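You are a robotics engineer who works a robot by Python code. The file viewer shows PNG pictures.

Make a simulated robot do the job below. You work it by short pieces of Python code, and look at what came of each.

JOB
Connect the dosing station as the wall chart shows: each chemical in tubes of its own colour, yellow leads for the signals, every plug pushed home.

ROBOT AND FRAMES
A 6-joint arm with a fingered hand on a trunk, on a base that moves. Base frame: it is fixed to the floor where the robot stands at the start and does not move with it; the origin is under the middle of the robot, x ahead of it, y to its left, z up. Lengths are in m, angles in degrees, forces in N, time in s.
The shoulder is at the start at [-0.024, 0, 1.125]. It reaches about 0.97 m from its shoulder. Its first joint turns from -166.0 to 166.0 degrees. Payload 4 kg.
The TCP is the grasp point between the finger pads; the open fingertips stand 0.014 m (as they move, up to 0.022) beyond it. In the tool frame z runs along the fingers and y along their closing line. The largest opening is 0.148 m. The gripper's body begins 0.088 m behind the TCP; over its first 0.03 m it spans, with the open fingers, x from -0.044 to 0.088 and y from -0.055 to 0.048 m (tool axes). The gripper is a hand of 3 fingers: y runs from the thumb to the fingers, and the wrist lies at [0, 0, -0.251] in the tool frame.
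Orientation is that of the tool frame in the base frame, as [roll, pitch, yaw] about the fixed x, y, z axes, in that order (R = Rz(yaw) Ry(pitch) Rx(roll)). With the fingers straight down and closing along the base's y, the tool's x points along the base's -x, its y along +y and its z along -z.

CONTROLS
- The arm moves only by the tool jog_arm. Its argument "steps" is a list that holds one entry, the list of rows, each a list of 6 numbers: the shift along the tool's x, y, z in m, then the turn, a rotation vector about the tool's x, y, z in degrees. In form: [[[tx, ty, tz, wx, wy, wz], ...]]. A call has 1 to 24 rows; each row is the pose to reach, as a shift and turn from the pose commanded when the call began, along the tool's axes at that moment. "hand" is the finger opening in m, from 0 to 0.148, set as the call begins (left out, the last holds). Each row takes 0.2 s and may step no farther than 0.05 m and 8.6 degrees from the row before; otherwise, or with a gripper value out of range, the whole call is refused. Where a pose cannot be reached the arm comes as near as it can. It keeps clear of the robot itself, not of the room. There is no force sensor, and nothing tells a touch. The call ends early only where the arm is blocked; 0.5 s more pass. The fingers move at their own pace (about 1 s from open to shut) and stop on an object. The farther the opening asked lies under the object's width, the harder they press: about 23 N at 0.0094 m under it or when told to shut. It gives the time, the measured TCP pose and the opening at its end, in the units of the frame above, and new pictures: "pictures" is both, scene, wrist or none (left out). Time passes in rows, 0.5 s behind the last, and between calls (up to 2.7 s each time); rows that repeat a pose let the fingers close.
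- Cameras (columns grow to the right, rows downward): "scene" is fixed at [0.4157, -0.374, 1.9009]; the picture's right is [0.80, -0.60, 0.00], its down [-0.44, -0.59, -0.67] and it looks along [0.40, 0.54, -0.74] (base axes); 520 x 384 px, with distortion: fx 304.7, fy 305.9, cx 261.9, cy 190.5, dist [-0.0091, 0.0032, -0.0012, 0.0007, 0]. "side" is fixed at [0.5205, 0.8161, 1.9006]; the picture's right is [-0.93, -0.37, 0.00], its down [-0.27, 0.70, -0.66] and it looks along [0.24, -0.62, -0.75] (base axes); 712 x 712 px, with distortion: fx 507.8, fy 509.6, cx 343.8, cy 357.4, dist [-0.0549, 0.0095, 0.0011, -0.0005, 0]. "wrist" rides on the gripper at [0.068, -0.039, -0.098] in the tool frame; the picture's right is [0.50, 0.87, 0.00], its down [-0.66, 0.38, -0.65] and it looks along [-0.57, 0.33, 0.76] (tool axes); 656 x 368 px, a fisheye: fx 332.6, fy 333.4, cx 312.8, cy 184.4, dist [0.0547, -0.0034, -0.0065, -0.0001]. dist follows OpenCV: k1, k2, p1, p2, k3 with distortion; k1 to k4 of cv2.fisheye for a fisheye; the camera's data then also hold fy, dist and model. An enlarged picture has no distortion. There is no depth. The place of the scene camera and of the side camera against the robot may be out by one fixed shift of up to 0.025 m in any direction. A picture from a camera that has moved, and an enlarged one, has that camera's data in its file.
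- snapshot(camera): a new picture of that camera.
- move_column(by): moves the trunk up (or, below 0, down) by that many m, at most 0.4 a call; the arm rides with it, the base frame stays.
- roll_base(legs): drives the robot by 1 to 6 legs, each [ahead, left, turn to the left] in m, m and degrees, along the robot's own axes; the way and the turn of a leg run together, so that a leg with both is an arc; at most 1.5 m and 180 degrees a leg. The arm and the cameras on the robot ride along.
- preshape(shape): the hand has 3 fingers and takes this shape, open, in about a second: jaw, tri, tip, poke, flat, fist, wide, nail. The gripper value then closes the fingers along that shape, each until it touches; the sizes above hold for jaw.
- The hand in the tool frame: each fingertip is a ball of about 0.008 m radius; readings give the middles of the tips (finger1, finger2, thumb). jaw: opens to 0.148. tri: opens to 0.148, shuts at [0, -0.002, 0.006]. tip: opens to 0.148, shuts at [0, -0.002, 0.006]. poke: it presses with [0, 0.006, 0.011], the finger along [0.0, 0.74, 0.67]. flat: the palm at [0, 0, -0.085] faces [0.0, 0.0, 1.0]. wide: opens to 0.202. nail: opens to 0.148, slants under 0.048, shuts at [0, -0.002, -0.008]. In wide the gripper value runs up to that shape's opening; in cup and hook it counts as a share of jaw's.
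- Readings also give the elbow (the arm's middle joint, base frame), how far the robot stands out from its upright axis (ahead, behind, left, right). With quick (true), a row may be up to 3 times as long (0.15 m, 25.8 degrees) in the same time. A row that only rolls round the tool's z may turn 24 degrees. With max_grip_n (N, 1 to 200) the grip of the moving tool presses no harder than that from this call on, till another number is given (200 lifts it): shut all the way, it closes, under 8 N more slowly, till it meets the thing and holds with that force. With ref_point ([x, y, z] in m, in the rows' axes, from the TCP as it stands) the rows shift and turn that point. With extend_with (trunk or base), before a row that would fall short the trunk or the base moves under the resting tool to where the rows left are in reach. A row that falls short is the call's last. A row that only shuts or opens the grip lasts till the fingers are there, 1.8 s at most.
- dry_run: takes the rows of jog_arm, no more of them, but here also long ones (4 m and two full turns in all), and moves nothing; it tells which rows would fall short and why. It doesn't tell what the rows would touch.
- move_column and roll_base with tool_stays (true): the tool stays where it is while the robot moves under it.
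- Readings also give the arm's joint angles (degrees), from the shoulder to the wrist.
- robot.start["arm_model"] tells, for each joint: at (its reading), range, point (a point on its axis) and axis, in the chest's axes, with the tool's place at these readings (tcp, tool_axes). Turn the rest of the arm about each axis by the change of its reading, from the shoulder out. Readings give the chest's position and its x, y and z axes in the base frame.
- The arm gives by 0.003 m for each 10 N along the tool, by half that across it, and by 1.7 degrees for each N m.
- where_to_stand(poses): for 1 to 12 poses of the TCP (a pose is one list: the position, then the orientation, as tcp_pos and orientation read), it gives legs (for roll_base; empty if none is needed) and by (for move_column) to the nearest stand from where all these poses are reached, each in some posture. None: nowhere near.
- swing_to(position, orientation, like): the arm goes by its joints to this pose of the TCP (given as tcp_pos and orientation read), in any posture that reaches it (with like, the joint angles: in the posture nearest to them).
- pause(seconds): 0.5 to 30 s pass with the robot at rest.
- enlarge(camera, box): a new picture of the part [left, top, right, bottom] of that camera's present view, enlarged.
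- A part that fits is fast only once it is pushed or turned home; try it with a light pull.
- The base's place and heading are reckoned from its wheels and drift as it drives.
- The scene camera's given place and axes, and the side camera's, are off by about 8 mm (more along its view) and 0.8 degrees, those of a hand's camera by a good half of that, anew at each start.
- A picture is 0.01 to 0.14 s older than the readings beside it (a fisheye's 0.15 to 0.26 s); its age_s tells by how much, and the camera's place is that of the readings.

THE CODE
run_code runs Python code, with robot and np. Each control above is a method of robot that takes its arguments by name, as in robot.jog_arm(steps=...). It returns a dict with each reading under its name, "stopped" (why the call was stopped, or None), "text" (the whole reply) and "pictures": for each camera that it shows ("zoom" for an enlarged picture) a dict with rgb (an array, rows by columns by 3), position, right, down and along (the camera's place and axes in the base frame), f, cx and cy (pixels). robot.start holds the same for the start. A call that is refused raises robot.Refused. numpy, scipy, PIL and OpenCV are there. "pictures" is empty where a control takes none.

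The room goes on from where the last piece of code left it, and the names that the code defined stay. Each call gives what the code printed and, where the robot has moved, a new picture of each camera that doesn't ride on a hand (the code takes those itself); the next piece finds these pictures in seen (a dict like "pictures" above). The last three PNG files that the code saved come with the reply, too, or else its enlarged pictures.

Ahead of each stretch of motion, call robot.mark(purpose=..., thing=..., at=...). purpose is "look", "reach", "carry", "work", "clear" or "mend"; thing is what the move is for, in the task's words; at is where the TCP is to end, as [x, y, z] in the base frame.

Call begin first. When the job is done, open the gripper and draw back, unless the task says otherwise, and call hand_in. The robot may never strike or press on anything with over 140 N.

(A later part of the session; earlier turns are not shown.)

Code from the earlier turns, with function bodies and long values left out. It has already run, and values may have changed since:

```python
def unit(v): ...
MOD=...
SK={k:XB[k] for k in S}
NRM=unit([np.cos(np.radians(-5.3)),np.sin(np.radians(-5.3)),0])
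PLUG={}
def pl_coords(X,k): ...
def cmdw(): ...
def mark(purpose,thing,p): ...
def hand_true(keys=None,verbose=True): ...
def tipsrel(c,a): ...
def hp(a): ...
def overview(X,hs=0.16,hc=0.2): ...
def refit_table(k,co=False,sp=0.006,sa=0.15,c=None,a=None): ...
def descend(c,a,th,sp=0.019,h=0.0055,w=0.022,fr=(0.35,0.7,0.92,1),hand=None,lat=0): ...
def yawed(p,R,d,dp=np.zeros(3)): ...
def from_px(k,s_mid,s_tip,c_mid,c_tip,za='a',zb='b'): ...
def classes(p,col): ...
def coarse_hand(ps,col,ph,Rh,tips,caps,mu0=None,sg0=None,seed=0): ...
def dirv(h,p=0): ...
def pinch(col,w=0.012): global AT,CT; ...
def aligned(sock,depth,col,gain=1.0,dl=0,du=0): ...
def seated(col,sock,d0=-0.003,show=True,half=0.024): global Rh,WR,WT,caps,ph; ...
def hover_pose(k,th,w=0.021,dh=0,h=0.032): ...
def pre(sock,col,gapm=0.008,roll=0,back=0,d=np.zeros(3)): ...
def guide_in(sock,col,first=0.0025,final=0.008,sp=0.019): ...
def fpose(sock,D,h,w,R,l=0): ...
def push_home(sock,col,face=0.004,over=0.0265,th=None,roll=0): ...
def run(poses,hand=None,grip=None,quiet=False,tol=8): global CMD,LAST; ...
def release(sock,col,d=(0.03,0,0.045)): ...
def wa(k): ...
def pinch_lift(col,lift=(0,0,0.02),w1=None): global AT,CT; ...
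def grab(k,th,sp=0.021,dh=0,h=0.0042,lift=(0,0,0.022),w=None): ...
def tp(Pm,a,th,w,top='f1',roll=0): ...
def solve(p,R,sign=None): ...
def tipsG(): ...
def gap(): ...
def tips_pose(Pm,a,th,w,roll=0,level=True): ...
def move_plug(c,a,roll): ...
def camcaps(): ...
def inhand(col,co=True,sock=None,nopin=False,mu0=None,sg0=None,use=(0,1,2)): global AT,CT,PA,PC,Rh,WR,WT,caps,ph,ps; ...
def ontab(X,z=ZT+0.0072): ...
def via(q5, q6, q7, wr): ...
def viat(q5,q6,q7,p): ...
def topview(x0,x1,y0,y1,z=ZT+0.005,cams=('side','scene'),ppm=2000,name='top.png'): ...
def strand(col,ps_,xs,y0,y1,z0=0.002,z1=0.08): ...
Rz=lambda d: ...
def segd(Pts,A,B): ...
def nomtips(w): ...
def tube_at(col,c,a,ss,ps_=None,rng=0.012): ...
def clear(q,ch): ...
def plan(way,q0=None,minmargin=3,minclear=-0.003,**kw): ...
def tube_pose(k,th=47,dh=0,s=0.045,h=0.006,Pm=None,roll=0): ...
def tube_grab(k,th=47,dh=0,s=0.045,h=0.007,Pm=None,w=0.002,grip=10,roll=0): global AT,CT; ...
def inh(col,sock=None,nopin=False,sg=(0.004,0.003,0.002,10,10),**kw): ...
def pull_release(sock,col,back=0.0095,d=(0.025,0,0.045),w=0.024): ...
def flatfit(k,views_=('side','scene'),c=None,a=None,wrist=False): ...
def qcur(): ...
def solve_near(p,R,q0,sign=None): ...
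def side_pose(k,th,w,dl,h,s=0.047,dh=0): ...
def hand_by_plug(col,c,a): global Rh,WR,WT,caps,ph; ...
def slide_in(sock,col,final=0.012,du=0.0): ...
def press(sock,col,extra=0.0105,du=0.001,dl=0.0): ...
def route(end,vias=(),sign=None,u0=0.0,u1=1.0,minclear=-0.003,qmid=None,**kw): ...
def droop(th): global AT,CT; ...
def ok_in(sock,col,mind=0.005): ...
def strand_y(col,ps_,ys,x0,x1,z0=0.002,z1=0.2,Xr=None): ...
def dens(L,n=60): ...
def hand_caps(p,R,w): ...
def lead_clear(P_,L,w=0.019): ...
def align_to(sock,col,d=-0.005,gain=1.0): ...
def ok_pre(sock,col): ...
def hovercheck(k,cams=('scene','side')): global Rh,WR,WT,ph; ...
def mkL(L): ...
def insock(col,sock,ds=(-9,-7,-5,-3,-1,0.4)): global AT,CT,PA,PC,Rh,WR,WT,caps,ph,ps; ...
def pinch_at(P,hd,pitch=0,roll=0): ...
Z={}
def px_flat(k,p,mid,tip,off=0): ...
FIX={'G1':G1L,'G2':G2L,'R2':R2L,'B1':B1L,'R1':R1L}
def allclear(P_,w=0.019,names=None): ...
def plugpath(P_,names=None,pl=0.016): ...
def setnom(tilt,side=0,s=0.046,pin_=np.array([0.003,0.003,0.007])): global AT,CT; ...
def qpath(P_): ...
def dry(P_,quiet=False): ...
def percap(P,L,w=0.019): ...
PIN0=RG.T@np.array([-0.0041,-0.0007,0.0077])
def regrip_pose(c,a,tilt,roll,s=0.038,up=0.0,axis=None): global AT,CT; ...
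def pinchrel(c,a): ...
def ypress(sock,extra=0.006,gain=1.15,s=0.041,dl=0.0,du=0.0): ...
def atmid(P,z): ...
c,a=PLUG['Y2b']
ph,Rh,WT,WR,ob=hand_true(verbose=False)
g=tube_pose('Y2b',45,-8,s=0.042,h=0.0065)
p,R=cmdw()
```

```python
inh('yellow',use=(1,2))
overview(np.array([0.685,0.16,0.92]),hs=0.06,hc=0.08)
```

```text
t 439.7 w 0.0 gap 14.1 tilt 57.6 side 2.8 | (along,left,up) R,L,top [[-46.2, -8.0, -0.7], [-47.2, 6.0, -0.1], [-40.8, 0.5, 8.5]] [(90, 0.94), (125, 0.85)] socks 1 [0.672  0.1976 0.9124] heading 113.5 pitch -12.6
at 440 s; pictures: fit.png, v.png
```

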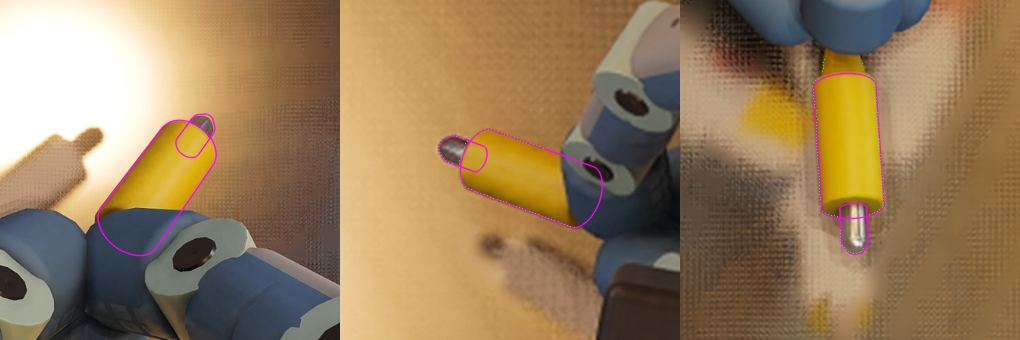

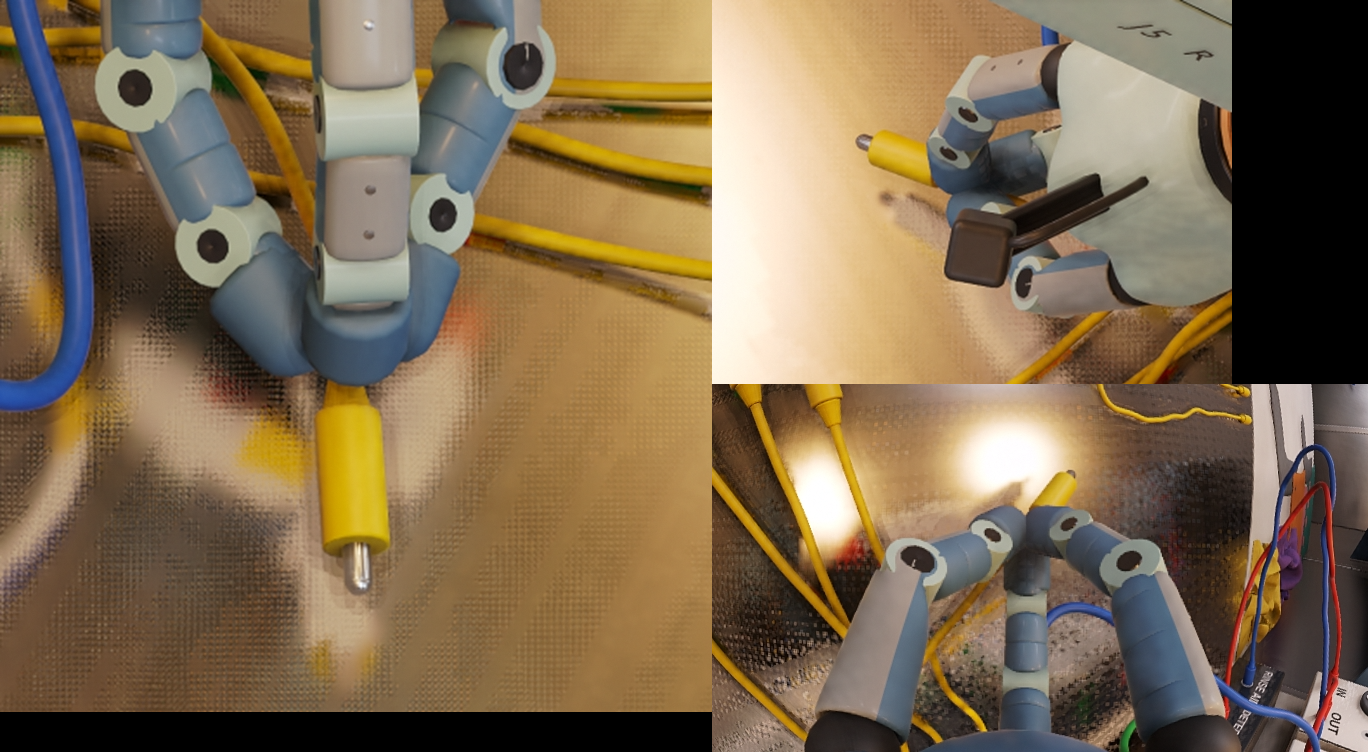

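```python
droop(52); ph=cmdw()[0]+0.001
for roll in (0,10,20):
    e1=pre('D','yellow',gapm=-0.009,roll=roll); print(roll,np.degrees(solve(e1[0],e1[1],1)).round(0))
end=pre('D','yellow',gapm=0.013,roll=12)
p0=cmdw()[0]
vias=[p0+np.array([-0.004,-0.006,0.05]),np.array([0.705,0.10,1.05]),np.array([0.755,0.06,1.108]),np.array([0.825,0.042,1.108])]
P_=route(end,vias,sign=1,u0=0.04,u1=0.85,vp=0.024,vr=5.5)
allclear(P_,0.0,['G1','G2','R2','B2']); plugpath(P_,pl=0.009); dry(P_)
```

```text
0 [ 23.  19. 106.  99.  18. -50.]
10 [ 26.  21. 104.  94.  26. -39.]
20 [ 29.  23. 102.  93.  35. -31.]
rows 29 min clear 0.057 table0 at 0 margin 24 min|q6| 29 end q [ 27.  19. 108.  96.  29. -41.]
(0.687 0.154 0.945 h113 p-8 r-1) (0.686 0.142 0.996 h92 p-11 r-3) (0.695 0.119 1.027 h71 p-11 r-4) (0.708 0.096 1.056 h49 p-9 r-5) (0.729 0.076 1.091 h29 p-5 r-4) (0.763 0.057 1.108 h9 p-1 r2) (0.839 0.040 1.105 h-7 p1 r12) (0.877 0.034 1.078 h-5 p-0 r12) (0.877 0.034 1.078 h-5 p-0 r12)
G1: 42/10 58/9 70/9 79/9 87/9 94/5 94/5 94/5 95/5 97/5 100/5 98/1 94/1 91/0 86/0 82/0 78/0 74/0 70/0 65/0 58/0 49/0 36/6 23/3 14/3 4/4 -4/4 -7/4 -11/4
G2: 28/10 48/10 66/10 77/9 87/9 94/9 95/5 94/5 94/5 94/5 95/5 96/5 97/5 97/4 94/4 90/3 84/3 79/3 73/3 65/3 56/3 44/3 30/3 18/3 10/4 3/4 -3/4 -7/5 -9/5
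R2: 85/9 92/9 101/9 105/5 108/5 112/5 117/5 120/1 118/1 117/1 116/1 115/1 115/1 114/0 114/0 113/0 113/0 114/0 114/0 113/6 108/6 103/6 98/6 93/7 86/7 77/8 72/8 69/8 67/8
B2: 19/5 36/5 50/5 61/5 70/4 77/4 83/4 90/4 95/3 100/3 104/3 109/3 114/3 120/3 126/3 133/3 139/3 144/3 147/3 148/3 145/3 143/3 140/3 137/3 131/4 120/4 111/4 106/4 103/4
plug-to-tubes 66B2 74B2 81B2 82B2 82B2 82B2 83B2 85B2 89B2 94B2 96G1 91G1 84G1 74G1 63G1 53G1 45G1 40G1 37G1 35G1 33G1 33G1 34G1 34G1 32G1 31G1 34G1 38G1 41G1
every row is in reach
at 440 s; pictures: scene, side
```

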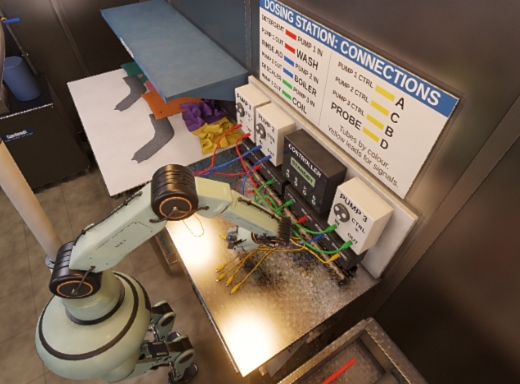

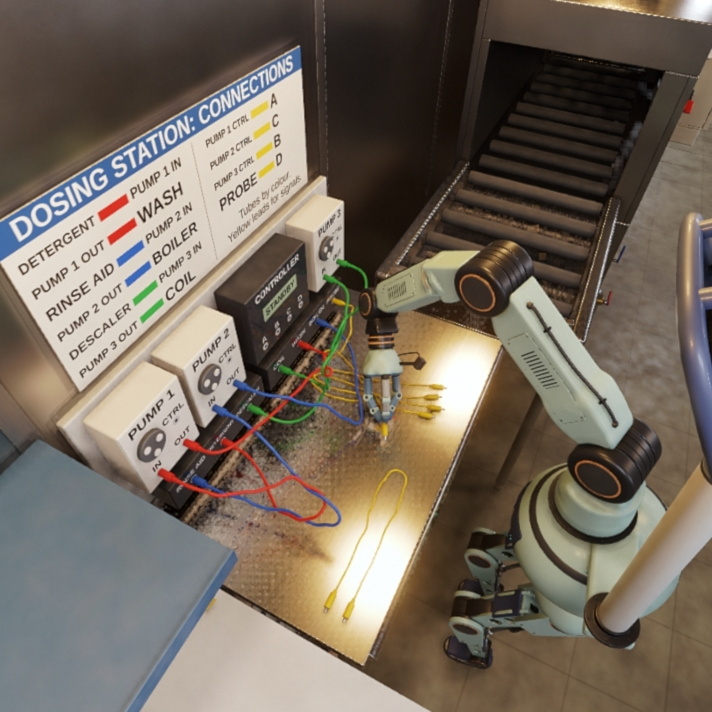

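```python
mark('carry','yellow lead plug to D',end[0])
r=run(P_); print(gap())
```

```text
t 443.1 err [-1.1 -0.6  1.2] [-0.1 -0.3 -0.3] w 0.0 tips [[6.2, 4.3, 7.6], [-7.3, 6.0, 7.6], [0.0, -6.0, 7.0]] q [ 38.   8. 120.  65.  54. -67.]
t 446.3 err [-0.5 -0.2  2.8] [ 0.1 -0.3  0.1] w 0.0 tips [[5.0, 3.5, 7.5], [-7.3, 6.0, 7.6], [0.0, -6.0, 7.0]] q [ 27.  18. 108.  96.  29. -41.]
14.058805070133094
at 446 s; pictures: scene, side
```

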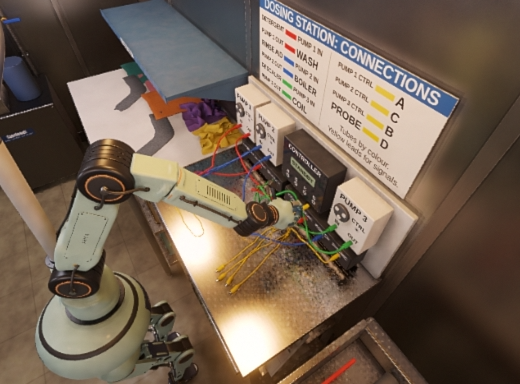

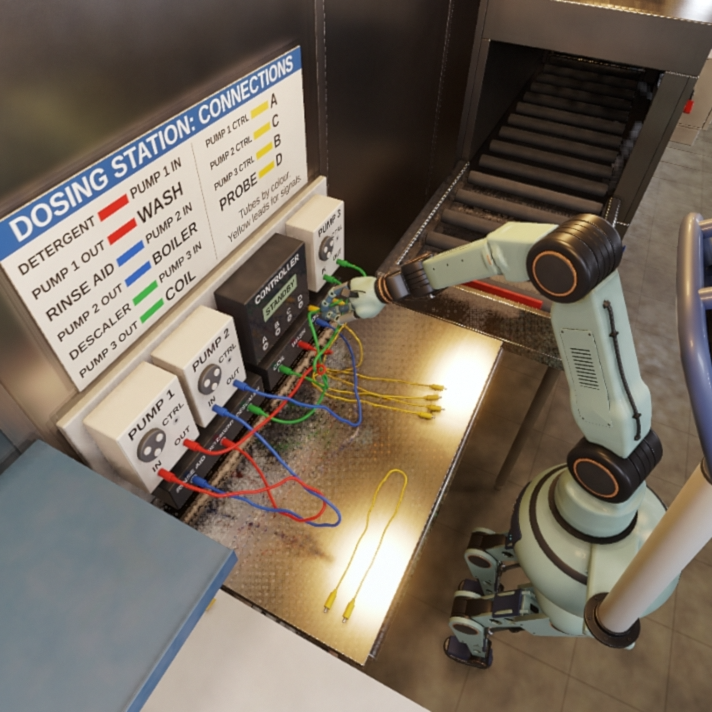

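```python
inh('yellow',sock='D')
overview(np.array([0.78,0.03,0.98]),hs=0.2,hc=0.22)
```

```text
t 446.3 w 0.0 gap 14.1 tilt 53.3 side -0.6 | (along,left,up) R,L,top [[-47.2, -5.9, 1.2], [-47.3, 8.2, 1.8], [-41.6, 2.4, 8.8]] [(83, 0.64), (102, 0.6), (111, 0.8)] socks 2 [0.9274 0.0302 1.0712] heading -1.7 pitch -0.3
  tip (depth,left,up) [-13.54  -0.62  -1.48] face [-22.6   -1.2   -1.42] yaw 3.6 pitch -0.3 hand-cmd [-0.1 -1.4  2.1]
at 446 s; pictures: fit.png, v.png
```

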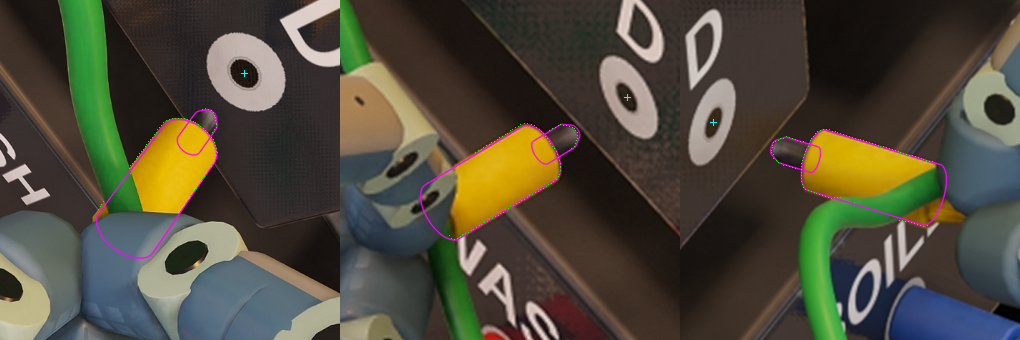

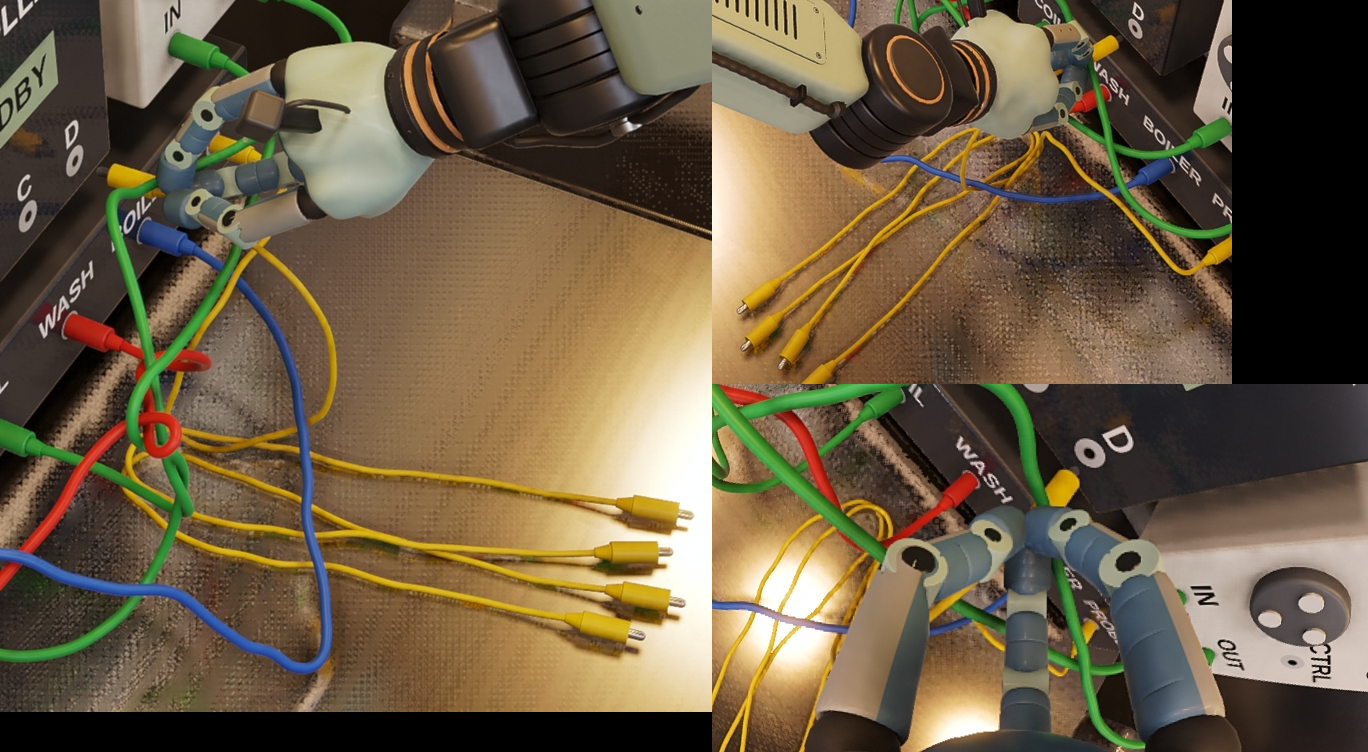

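```python
overview(np.array([0.87,0.04,1.06]),hs=0.14,hc=0.16)
strand_y('green',[Z['a'],Z['b']],np.arange(-0.14,0.24,0.02),0.76,0.94,0.05,0.24)
```

```text
-0.14 []
-0.12 []
-0.1 [(0.8957, 225.0)]
-0.08 [(0.9186, 181.0), (0.8372, 230.0)]
-0.06 [(0.8248, 239.0)]
-0.04 [(0.8732, 117.0), (0.872, 119.0), (0.8617, 161.0)]
-0.02 [(0.8717, 177.0)]
0.0 [(0.9315, 52.0), (0.8573, 157.0), (0.8566, 158.0), (0.8559, 159.0), (0.8817, 179.0)]
0.02 [(0.9196, 56.0), (0.9233, 77.0)]
0.04 [(0.9078, 65.0), (0.9194, 129.0)]
0.06 [(0.9009, 200.0)]
0.08 [(0.9008, 214.0), (0.8937, 221.0)]
0.1 [(0.8923, 212.0)]
0.12 [(0.8301, 201.0), (0.8724, 192.0), (0.8223, 218.0), (0.8216, 219.0), (0.8188, 229.0), (0.8174, 232.0), (0.8157, 237.0)]
0.14 [(0.8534, 152.0), (0.8524, 157.0), (0.8325, 201.0), (0.8562, 176.0)]
0.16 [(0.8589, 145.0), (0.8573, 154.0), (0.8533, 159.0), (0.8426, 158.0), (0.8426, 161.0), (0.8517, 164.0), (0.8352, 200.0), (0.8502, 226.0)]
0.18 [(0.8885, 116.0), (0.8713, 118.0), (0.87, 119.0), (0.8307, 158.0), (0.8503, 168.0), (0.8416, 192.0), (0.8328, 207.0)]
0.2 []
0.22 []
at 446 s; pictures: v.png
```

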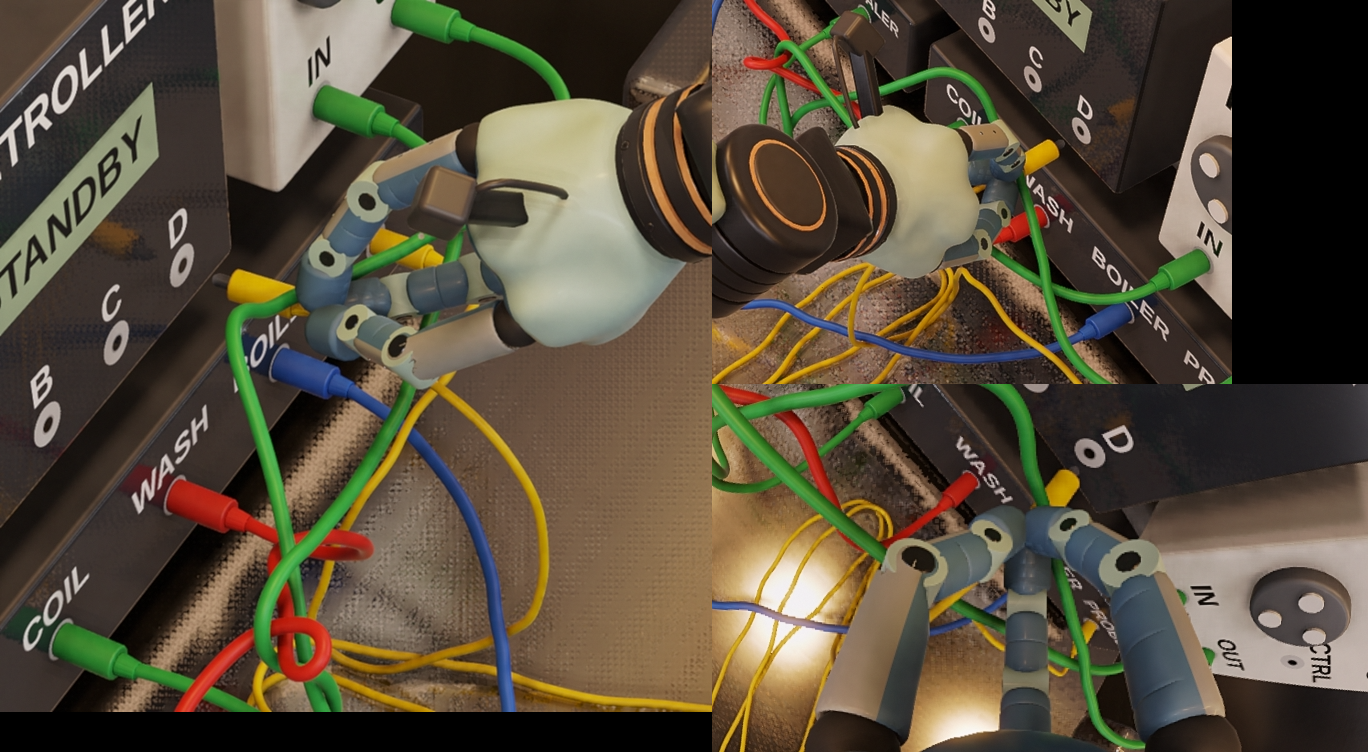

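```python
pc,Rc=cmdw()
mark('mend','yellow lead plug, drawn back from under a green tube',pc-NRM*0.085)
run([(pc-NRM*d+np.array([0,0,z]),Rc) for d,z in ((0.006,0),(0.02,0),(0.04,0.001),(0.06,0.003),(0.076,0.006),(0.085,0.008))]); print(gap())
```

```text
t 448.1 err [-1.1 -0.9  0.2] [ 0.  -0.4 -0.1] w 0.0 tips [[5.0, 3.5, 7.5], [-7.3, 6.0, 7.6], [0.0, -6.0, 7.0]] q [ 32.   9. 124. 101.  34. -50.]
14.058805070133094
at 448 s; pictures: scene, side
```

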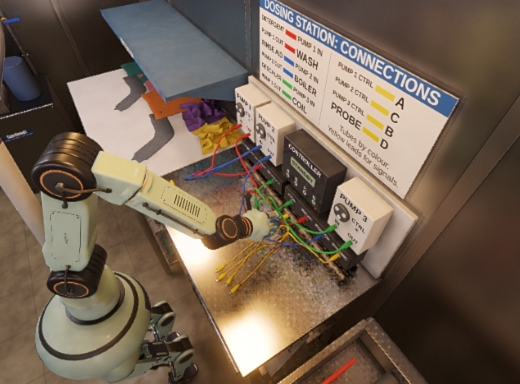

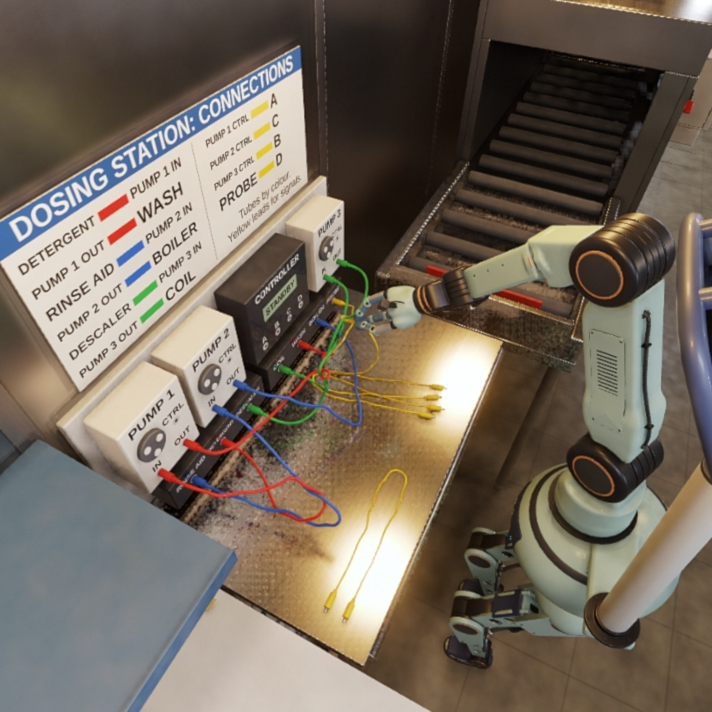

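```python
inh('yellow')
overview(np.array([0.85,0.04,1.07]),hs=0.14,hc=0.16)
strand_y('green',[Z['a'],Z['b']],np.arange(-0.14,0.2,0.02),0.76,0.94,0.12,0.26)
```

```text
t 448.1 w 0.0 gap 14.1 tilt 53.7 side -0.1 | (along,left,up) R,L,top [[-46.7, -6.5, 1.7], [-46.9, 7.6, 2.3], [-41.2, 1.8, 9.3]] [(81, 0.51), (106, 0.54), (116, 0.73)] socks 2 [0.8417 0.0378 1.077 ] heading -2.2 pitch -0.6
-0.14 []
-0.12 []
-0.1 [(0.8342, 161.0), (0.8315, 169.0), (0.8958, 225.0)]
-0.08 [(0.8256, 169.0), (0.9191, 181.0), (0.8397, 230.0)]
-0.06 [(0.8265, 157.0), (0.8251, 161.0), (0.8244, 163.0), (0.8211, 172.0), (0.8706, 176.0), (0.8243, 237.0)]
-0.04 [(0.8447, 123.0), (0.8594, 176.0), (0.8195, 176.0), (0.8132, 189.0), (0.8133, 243.0)]
-0.02 [(0.8377, 140.0), (0.837, 141.0), (0.8359, 143.0), (0.8349, 146.0), (0.8552, 169.0), (0.853, 175.0), (0.8045, 248.0)]
0.0 [(0.8286, 163.0), (0.8279, 164.0), (0.849, 171.0), (0.8048, 217.0), (0.8041, 219.0), (0.8034, 220.0), (0.8008, 226.0), (0.7985, 232.0)]
0.02 [(0.8454, 165.0), (0.844, 167.0), (0.8411, 179.0), (0.8244, 180.0), (0.8215, 185.0), (0.7957, 243.0), (0.7926, 254.0)]
0.04 [(0.8457, 133.0), (0.8566, 139.0), (0.8529, 147.0), (0.8398, 150.0), (0.8391, 153.0), (0.8482, 153.0), (0.8475, 154.0), (0.851, 154.0), (0.8465, 159.0), (0.8454, 161.0), (0.8187, 200.0), (0.8153, 205.0), (0.8284, 248.0), (0.7901, 257.0), (0.7894, 259.0), (0.7887, 259.0)]
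0.06 [(0.8426, 146.0), (0.8419, 148.0), (0.8412, 150.0), (0.8329, 175.0), (0.8207, 212.0), (0.809, 221.0), (0.8067, 224.0)]
0.08 [(0.8451, 158.0), (0.8349, 166.0), (0.8342, 168.0), (0.8335, 170.0), (0.8292, 180.0), (0.8314, 196.0), (0.8307, 198.0), (0.8227, 218.0)]
0.1 [(0.8496, 138.0), (0.8458, 147.0), (0.8419, 155.0), (0.8328, 167.0), (0.8321, 169.0), (0.8278, 179.0), (0.8377, 183.0), (0.837, 185.0), (0.8237, 187.0), (0.8363, 188.0), (0.8356, 191.0), (0.8349, 194.0), (0.8342, 195.0), (0.8229, 222.0), (0.8223, 219.0)]
0.12 [(0.8327, 167.0), (0.8209, 192.0), (0.8202, 194.0), (0.8269, 207.0), (0.8165, 209.0), (0.8188, 207.0)]
0.14 [(0.8531, 124.0), (0.8524, 126.0), (0.8323, 169.0), (0.8125, 214.0), (0.8118, 216.0), (0.8111, 218.0), (0.8044, 245.0), (0.8118, 249.0)]
0.16 [(0.8461, 139.0), (0.8244, 191.0), (0.8069, 228.0)]
0.18 [(0.8263, 188.0)]
at 448 s; pictures: fit.png, v.png
```

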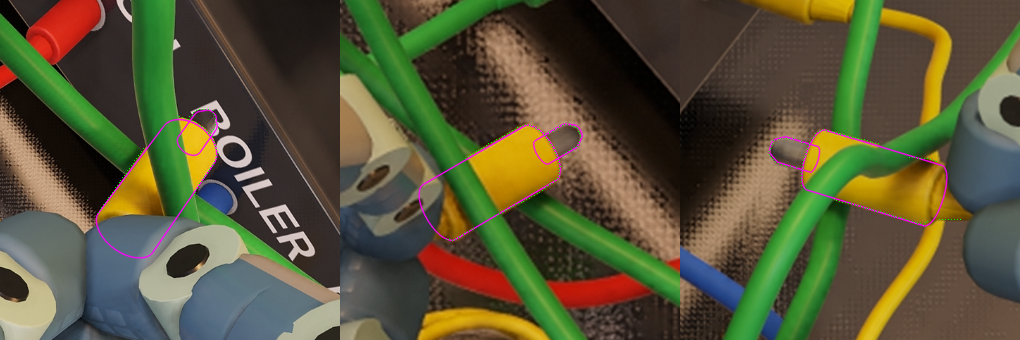

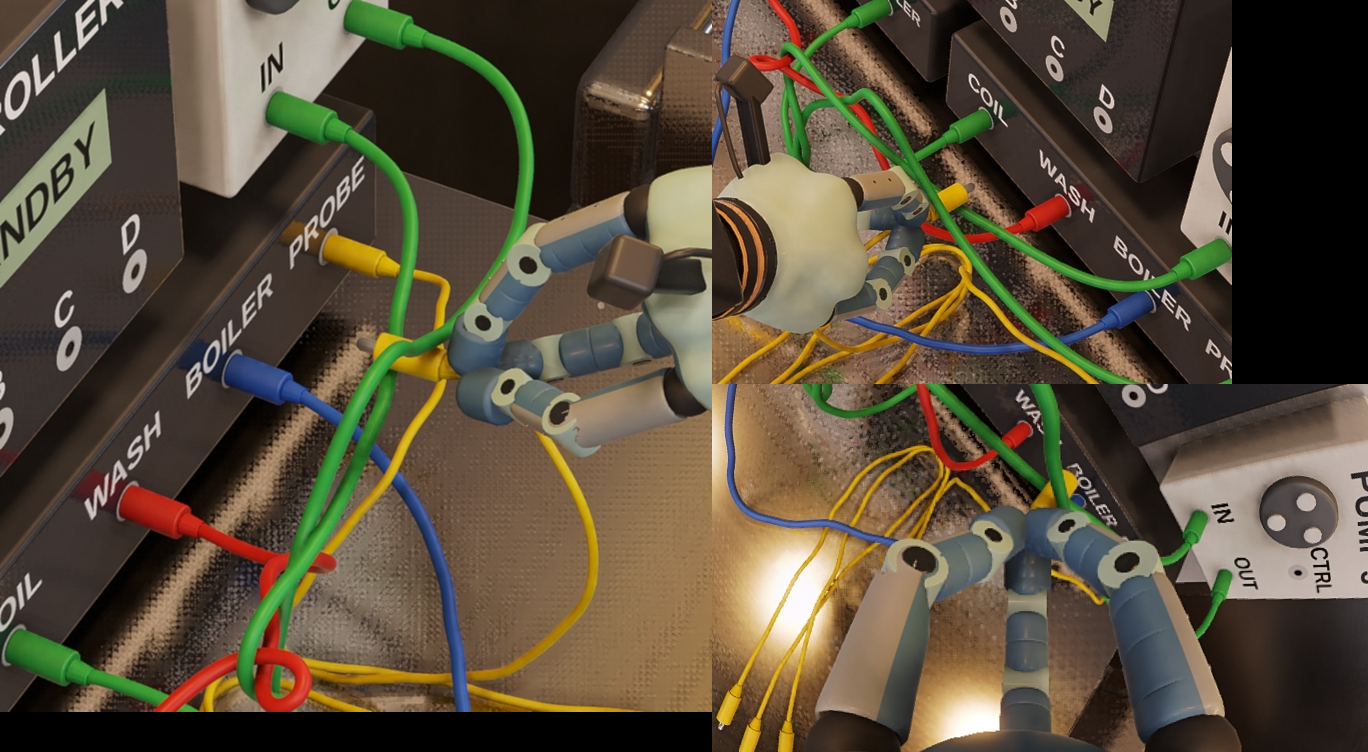

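```python
pc,Rc=cmdw()
mark('mend','yellow lead plug, drawn back from under a green tube',pc-NRM*0.05)
run([(pc-NRM*d+np.array([0,0,z]),Rc) for d,z in ((0.007,-0.001),(0.022,-0.002),(0.039,-0.002),(0.05,-0.001))]); print(gap())
```

```text
t 449.3 err [-2.8 -0.1  0.9] [-0.  -0.4 -0.2] w 0.0 tips [[5.0, 3.5, 7.5], [-7.3, 6.0, 7.6], [0.0, -6.0, 7.0]] q [ 36.   4. 132. 102.  37. -54.]
14.058805070133094
at 449 s; pictures: scene, side
```

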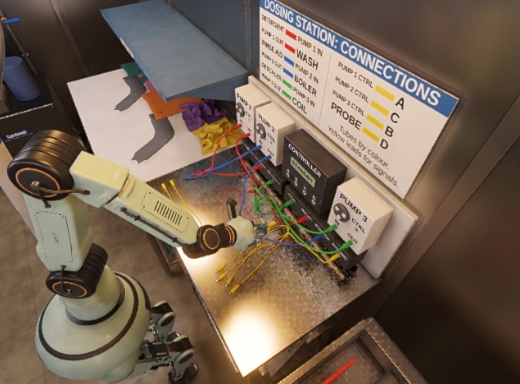

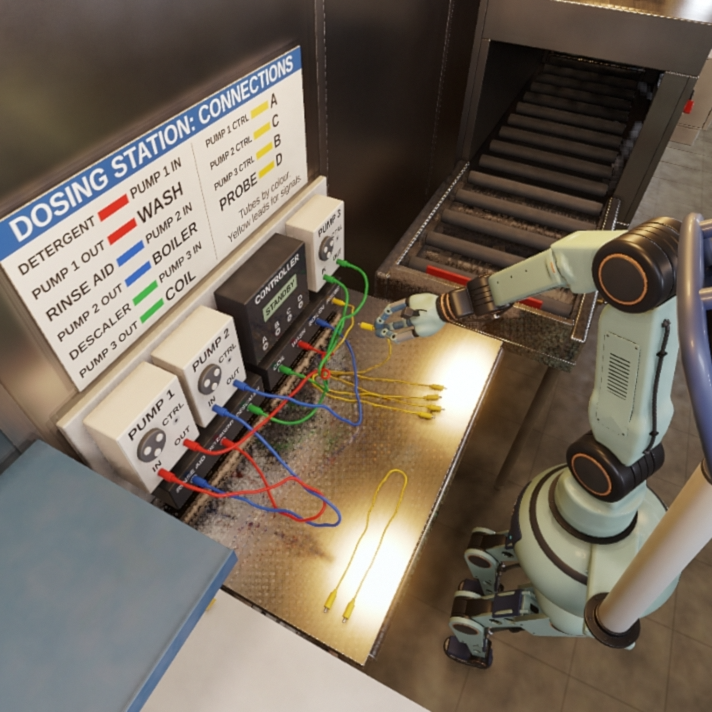

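```python
inh('yellow')
overview(np.array([0.83,0.05,1.07]),hs=0.14,hc=0.16)
strand_y('green',[Z['a'],Z['b']],np.arange(-0.08,0.2,0.02),0.76,0.94,0.14,0.26)
```

```text
t 449.3 w 0.0 gap 14.1 tilt 55.9 side 0.2 | (along,left,up) R,L,top [[-47.4, -3.1, 0.5], [-47.7, 10.9, 1.1], [-42.2, 5.2, 8.3]] [(21, 0.52), (125, 0.97), (134, 0.68)] socks 1 [0.792  0.0421 1.0754] heading -1.9 pitch -2.8
-0.08 [(0.8286, 162.0), (0.8259, 170.0), (0.9102, 181.0), (0.823, 178.0), (0.8398, 230.0)]
-0.06 [(0.8272, 158.0), (0.8265, 159.0), (0.8223, 170.0), (0.8706, 176.0), (0.8188, 181.0), (0.8248, 237.0)]
-0.04 [(0.8246, 163.0), (0.8598, 176.0), (0.814, 244.0)]
-0.02 [(0.837, 143.0), (0.8214, 174.0), (0.8533, 176.0), (0.8051, 250.0)]
0.0 [(0.8293, 164.0), (0.8286, 165.0), (0.8122, 199.0), (0.8499, 172.0), (0.7984, 253.0)]
0.02 [(0.8482, 165.0), (0.8475, 165.0), (0.8468, 166.0), (0.8439, 174.0), (0.8258, 179.0), (0.8168, 194.0), (0.8083, 212.0), (0.8076, 214.0), (0.7971, 241.0), (0.7964, 243.0), (0.7933, 254.0)]
0.04 [(0.8443, 143.0), (0.8566, 143.0), (0.8536, 150.0), (0.8426, 147.0), (0.8419, 149.0), (0.8425, 170.0), (0.8321, 190.0), (0.8233, 197.0), (0.8153, 206.0), (0.8146, 207.0), (0.8285, 248.0), (0.7916, 252.0)]
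0.06 [(0.8454, 140.0), (0.8509, 149.0), (0.8361, 169.0), (0.8454, 162.0), (0.8447, 164.0), (0.8235, 212.0), (0.8117, 219.0), (0.7995, 238.0), (0.7887, 257.0), (0.788, 258.0), (0.7873, 260.0)]
0.08 [(0.8443, 164.0), (0.8356, 168.0), (0.8312, 178.0), (0.8265, 190.0), (0.823, 220.0)]
0.1 [(0.8456, 146.0), (0.8419, 158.0), (0.8328, 170.0), (0.8285, 180.0), (0.8233, 224.0)]
0.12 [(0.8332, 168.0), (0.8223, 191.0), (0.8273, 209.0), (0.8175, 211.0), (0.8153, 214.0)]
0.14 [(0.8309, 174.0), (0.8153, 209.0), (0.8146, 211.0), (0.8056, 246.0), (0.8129, 250.0)]
0.16 [(0.8461, 140.0), (0.8454, 142.0), (0.8447, 144.0), (0.8252, 190.0), (0.809, 225.0)]
0.18 [(0.8355, 167.0), (0.8342, 172.0), (0.8254, 191.0)]
0.2 [(0.8501, 142.0), (0.9048, 156.0), (0.8284, 176.0)]
at 449 s; pictures: fit.png, v.png
```

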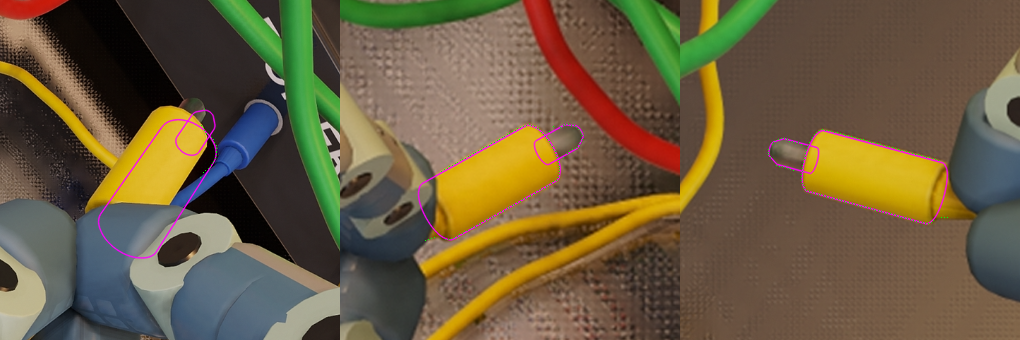

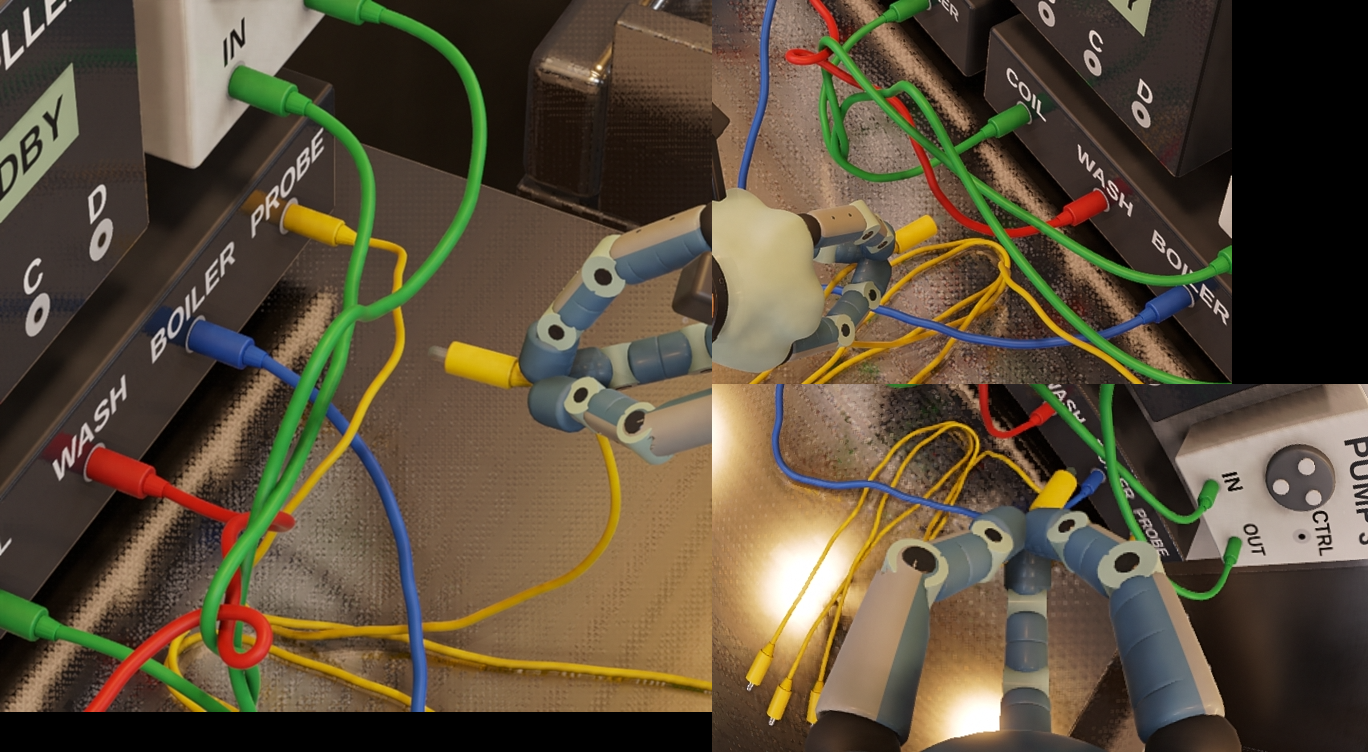

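```python
G2L=dens(np.array([(0.898,-0.151,1.0726),(0.859,-0.14,1.07),(0.8425,-0.12,1.068),(0.826,-0.08,1.063),(0.822,-0.05,1.06),(0.8214,-0.02,1.067),(0.826,0.02,1.075),(0.8233,0.04,1.09),(0.8235,0.06,1.105),(0.823,0.08,1.113),(0.8233,0.10,1.117),(0.8273,0.12,1.10),(0.831,0.14,1.067),(0.846,0.16,1.03),(0.835,0.17,0.975),(0.87,0.155,0.955),(0.925,0.142,0.9575)]),120); FIX['G2']=G2L
CT=np.array([-0.0012,0,0])+PIN0+0.0472*unit(np.array([0,-np.cos(np.radians(54)),np.sin(np.radians(54))]))+0.0015*np.array([0,np.sin(np.radians(54)),np.cos(np.radians(54))]); AT=unit(np.array([0,-np.cos(np.radians(54)),np.sin(np.radians(54))]))
ph=cmdw()[0]+np.array([0,-0.001,0.002])
end=pre('D','yellow',gapm=0.009,roll=12)
p0=cmdw()[0]
vias=[p0+np.array([0.002,0,0.035]),np.array([0.775,0.037,1.14]),np.array([0.84,0.035,1.142]),np.array([0.876,0.034,1.115])]
P_=route(end,vias,sign=1,vp=0.024,vr=5.5)
allclear(P_,0.0,['G1','G2']); plugpath(P_,pl=0.009); dry(P_)
mark('carry','yellow lead plug to D',end[0])
r=run(P_); print(gap())
```

```text
rows 12 min clear 0.062 panel0 at 11 margin 16 min|q6| 26 end q [ 26.  19. 109. 104.  26. -46.]
(0.742 0.047 1.099 h-2 p-0 r11) (0.759 0.041 1.135 h-3 p3 r9) (0.802 0.036 1.141 h-3 p4 r9) (0.847 0.035 1.141 h-4 p5 r9) (0.877 0.034 1.111 h-5 p3 r11) (0.881 0.035 1.085 h-5 p0 r12) (0.881 0.035 1.080 h-5 p-0 r12)
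G1: 74/0 83/6 80/6 71/6 60/3 53/3 49/4 36/4 20/4 6/4 -4/4 -9/4
G2: 55/0 58/0 52/6 37/6 23/6 19/6 17/7 7/8 -4/8 -11/8 -15/8 -13/8
plug-to-tubes 21G2 23G2 32G2 38G2 37G2 37G2 47G2 56G2 55G1 49G1 47G1 46G1
every row is in reach
t 452.0 err [-2.2 -1.6  1.2] [-0.2 -0.4 -0. ] w 0.0 tips [[3.9, 4.1, 6.8], [-7.3, 6.0, 7.6], [-0.3, -5.6, 7.9]] q [ 26.  18. 110. 104.  27. -46.]
13.551752654177244
at 452 s; pictures: scene, side
```

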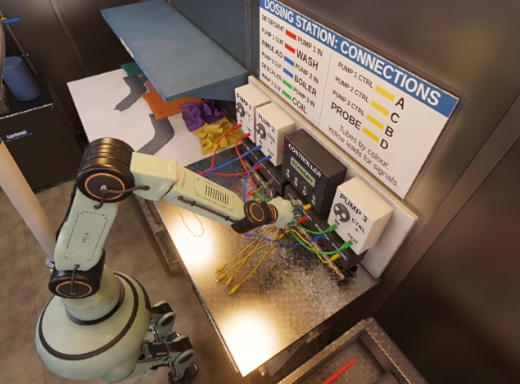

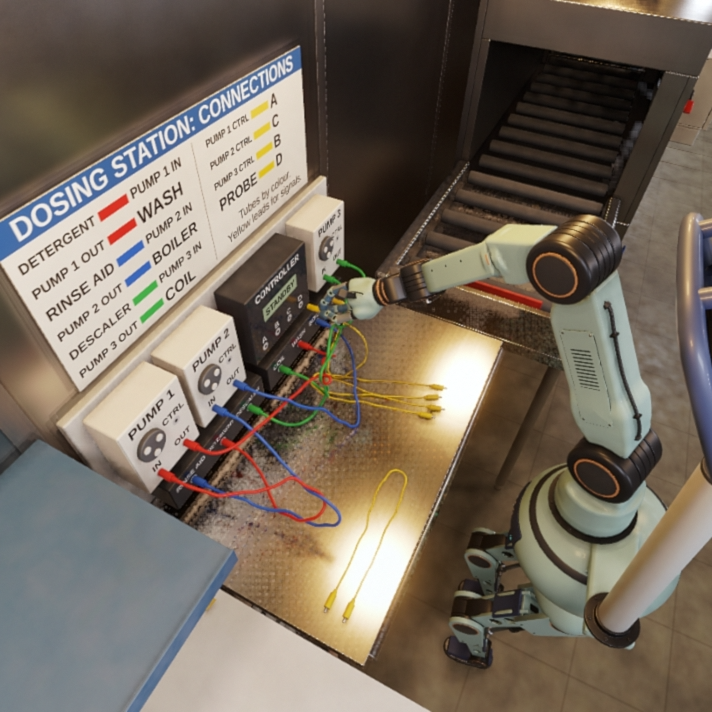

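```python
inh('yellow',sock='D')
overview(np.array([0.87,0.04,1.06]),hs=0.14,hc=0.16)
```

```text
t 452.0 w 0.0 gap 13.6 tilt 55.9 side 0.9 | (along,left,up) R,L,top [[-46.7, -6.4, 1.9], [-46.5, 7.2, 2.0], [-42.5, 0.9, 9.6]] [(105, 0.53), (101, 0.57), (126, 0.67)] socks 2 [0.9323 0.0259 1.0712] heading -5.9 pitch -1.5
  tip (depth,left,up) [-8.25 -5.13 -1.72] face [-17.33  -5.03  -1.48] yaw -0.6 pitch -1.5 hand-cmd [ 1.  -3.3  2.1]
at 452 s; pictures: fit.png, v.png
```

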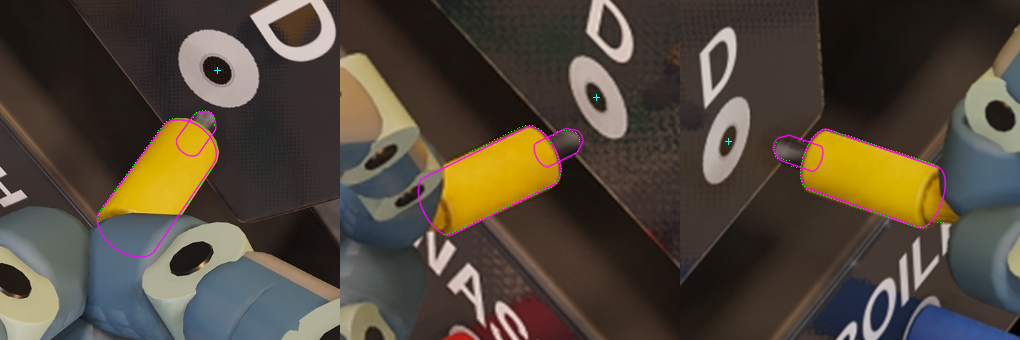

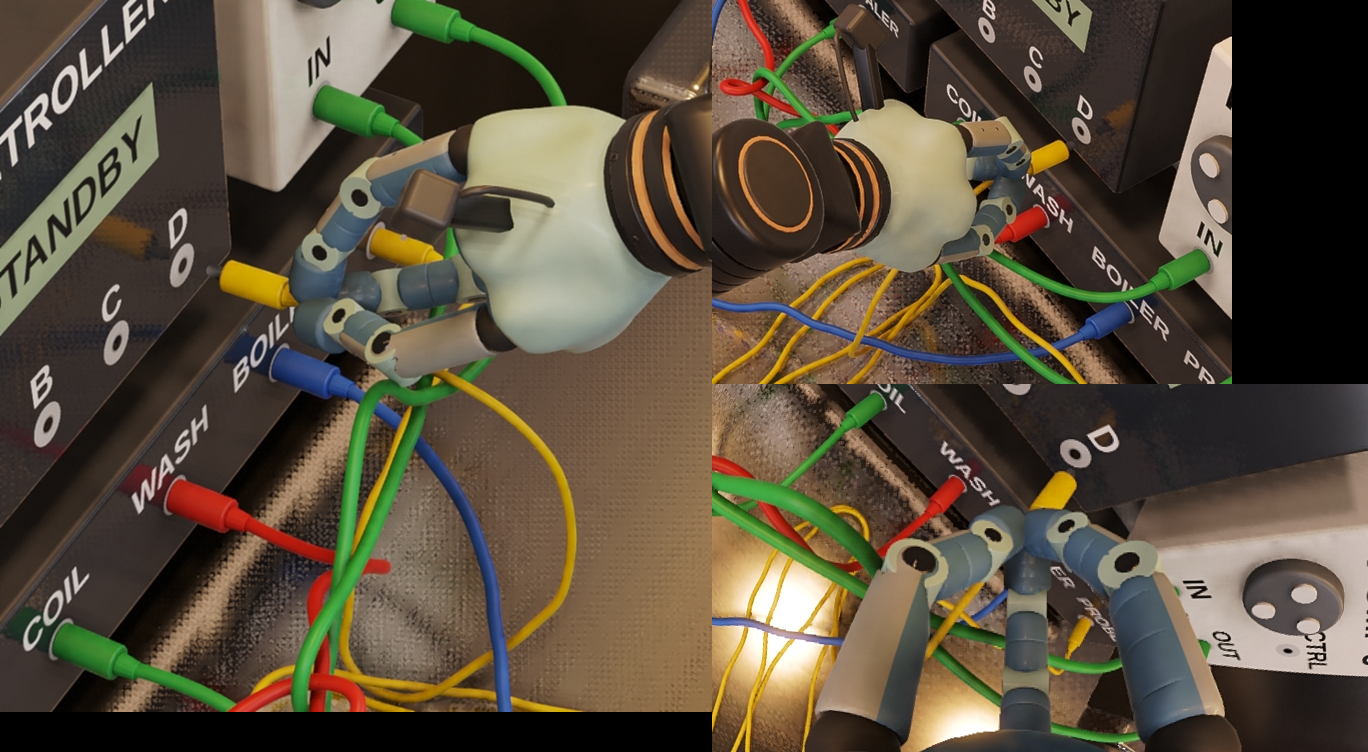

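```python
align_to('D','yellow',d=-0.003)
```

```text
[ 26.  19. 110. 108.  28. -50.] (np.float64(0.0571480893561894), 'panel0')
t 453.0 err [-1.5 -2.2  2.1] [-0.1 -0.2  0. ] w 0.0 tips [[3.9, 4.1, 6.8], [-7.3, 6.0, 7.6], [-0.3, -5.6, 7.9]] q [ 26.  19. 110. 108.  28. -50.]
at 453 s; pictures: scene, side
```

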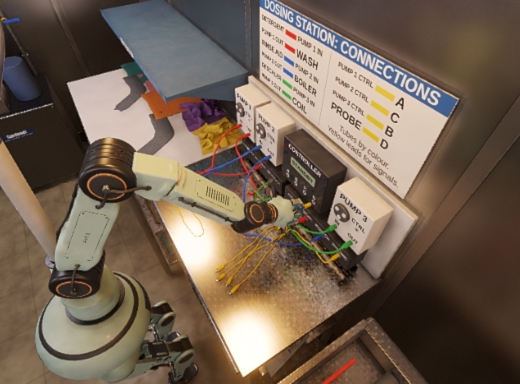

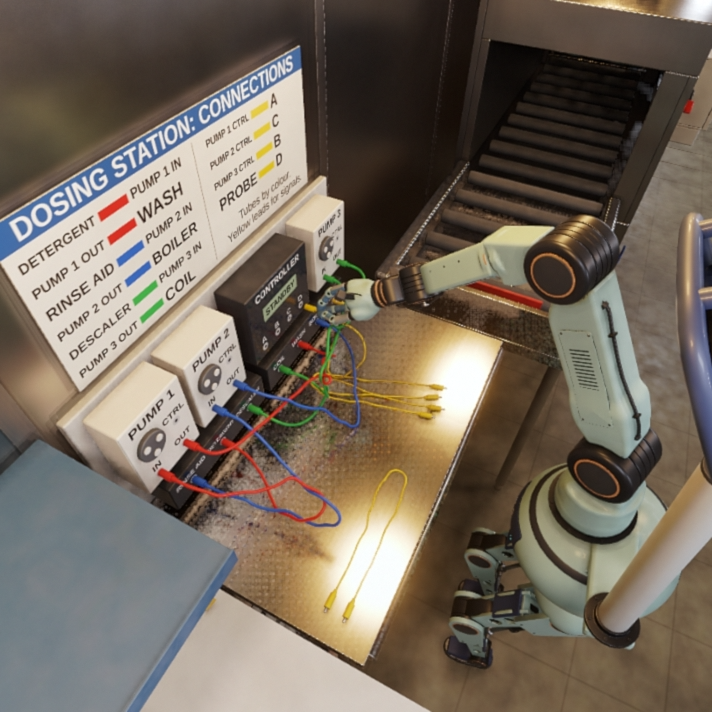

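```python
inh('yellow',sock='D',sg=(.002,.002,.002,5,5)); print(ok_pre('D','yellow'))
```

```text
t 453.0 w 0.0 gap 13.6 tilt 57.7 side 1.9 | (along,left,up) R,L,top [[-47.8, -6.8, 1.3], [-47.9, 6.8, 1.4], [-44.1, 0.6, 9.2]] [(102, 0.67), (107, 0.57), (131, 0.75)] socks 2 [0.9373 0.0298 1.0713] heading -6.2 pitch -2.2
  tip (depth,left,up) [-3.64 -0.82 -1.67] face [-12.7   -0.67  -1.33] yaw -0.9 pitch -2.2 hand-cmd [-0.8 -3.5  2. ]
True
at 453 s; pictures: fit.png
```

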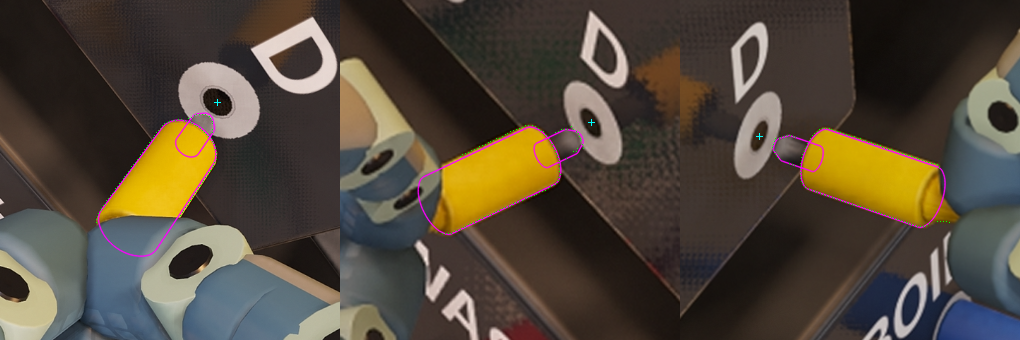

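```python
def yslide(sock,final=0.0075,du=0.0,dl=0.0):
    d0=pl_coords(PC+PA*MOD['sig']['pl'],sock)[0]
    ds=([d0+(-0.003-d0)*f for f in (0.5,)] if d0<-0.006 else [])+[-0.003,-0.001,0.002,0.005,final]
    way=[aligned(sock,d,'yellow',du=du,dl=dl) for d in ds]
    mark('work','plug of a yellow lead into '+sock,way[-1][0]); run(way)
yslide('D',du=0.0006)
```

```text
t 454.1 err [-3.8 -3.4  2.1] [ 0.1 -0.2 -0.2] w 0.0 tips [[3.9, 4.1, 6.8], [-7.3, 6.0, 7.6], [-0.3, -5.6, 7.9]] q [ 26.  20. 109. 112.  30. -55.]
at 454 s; pictures: scene, side
```

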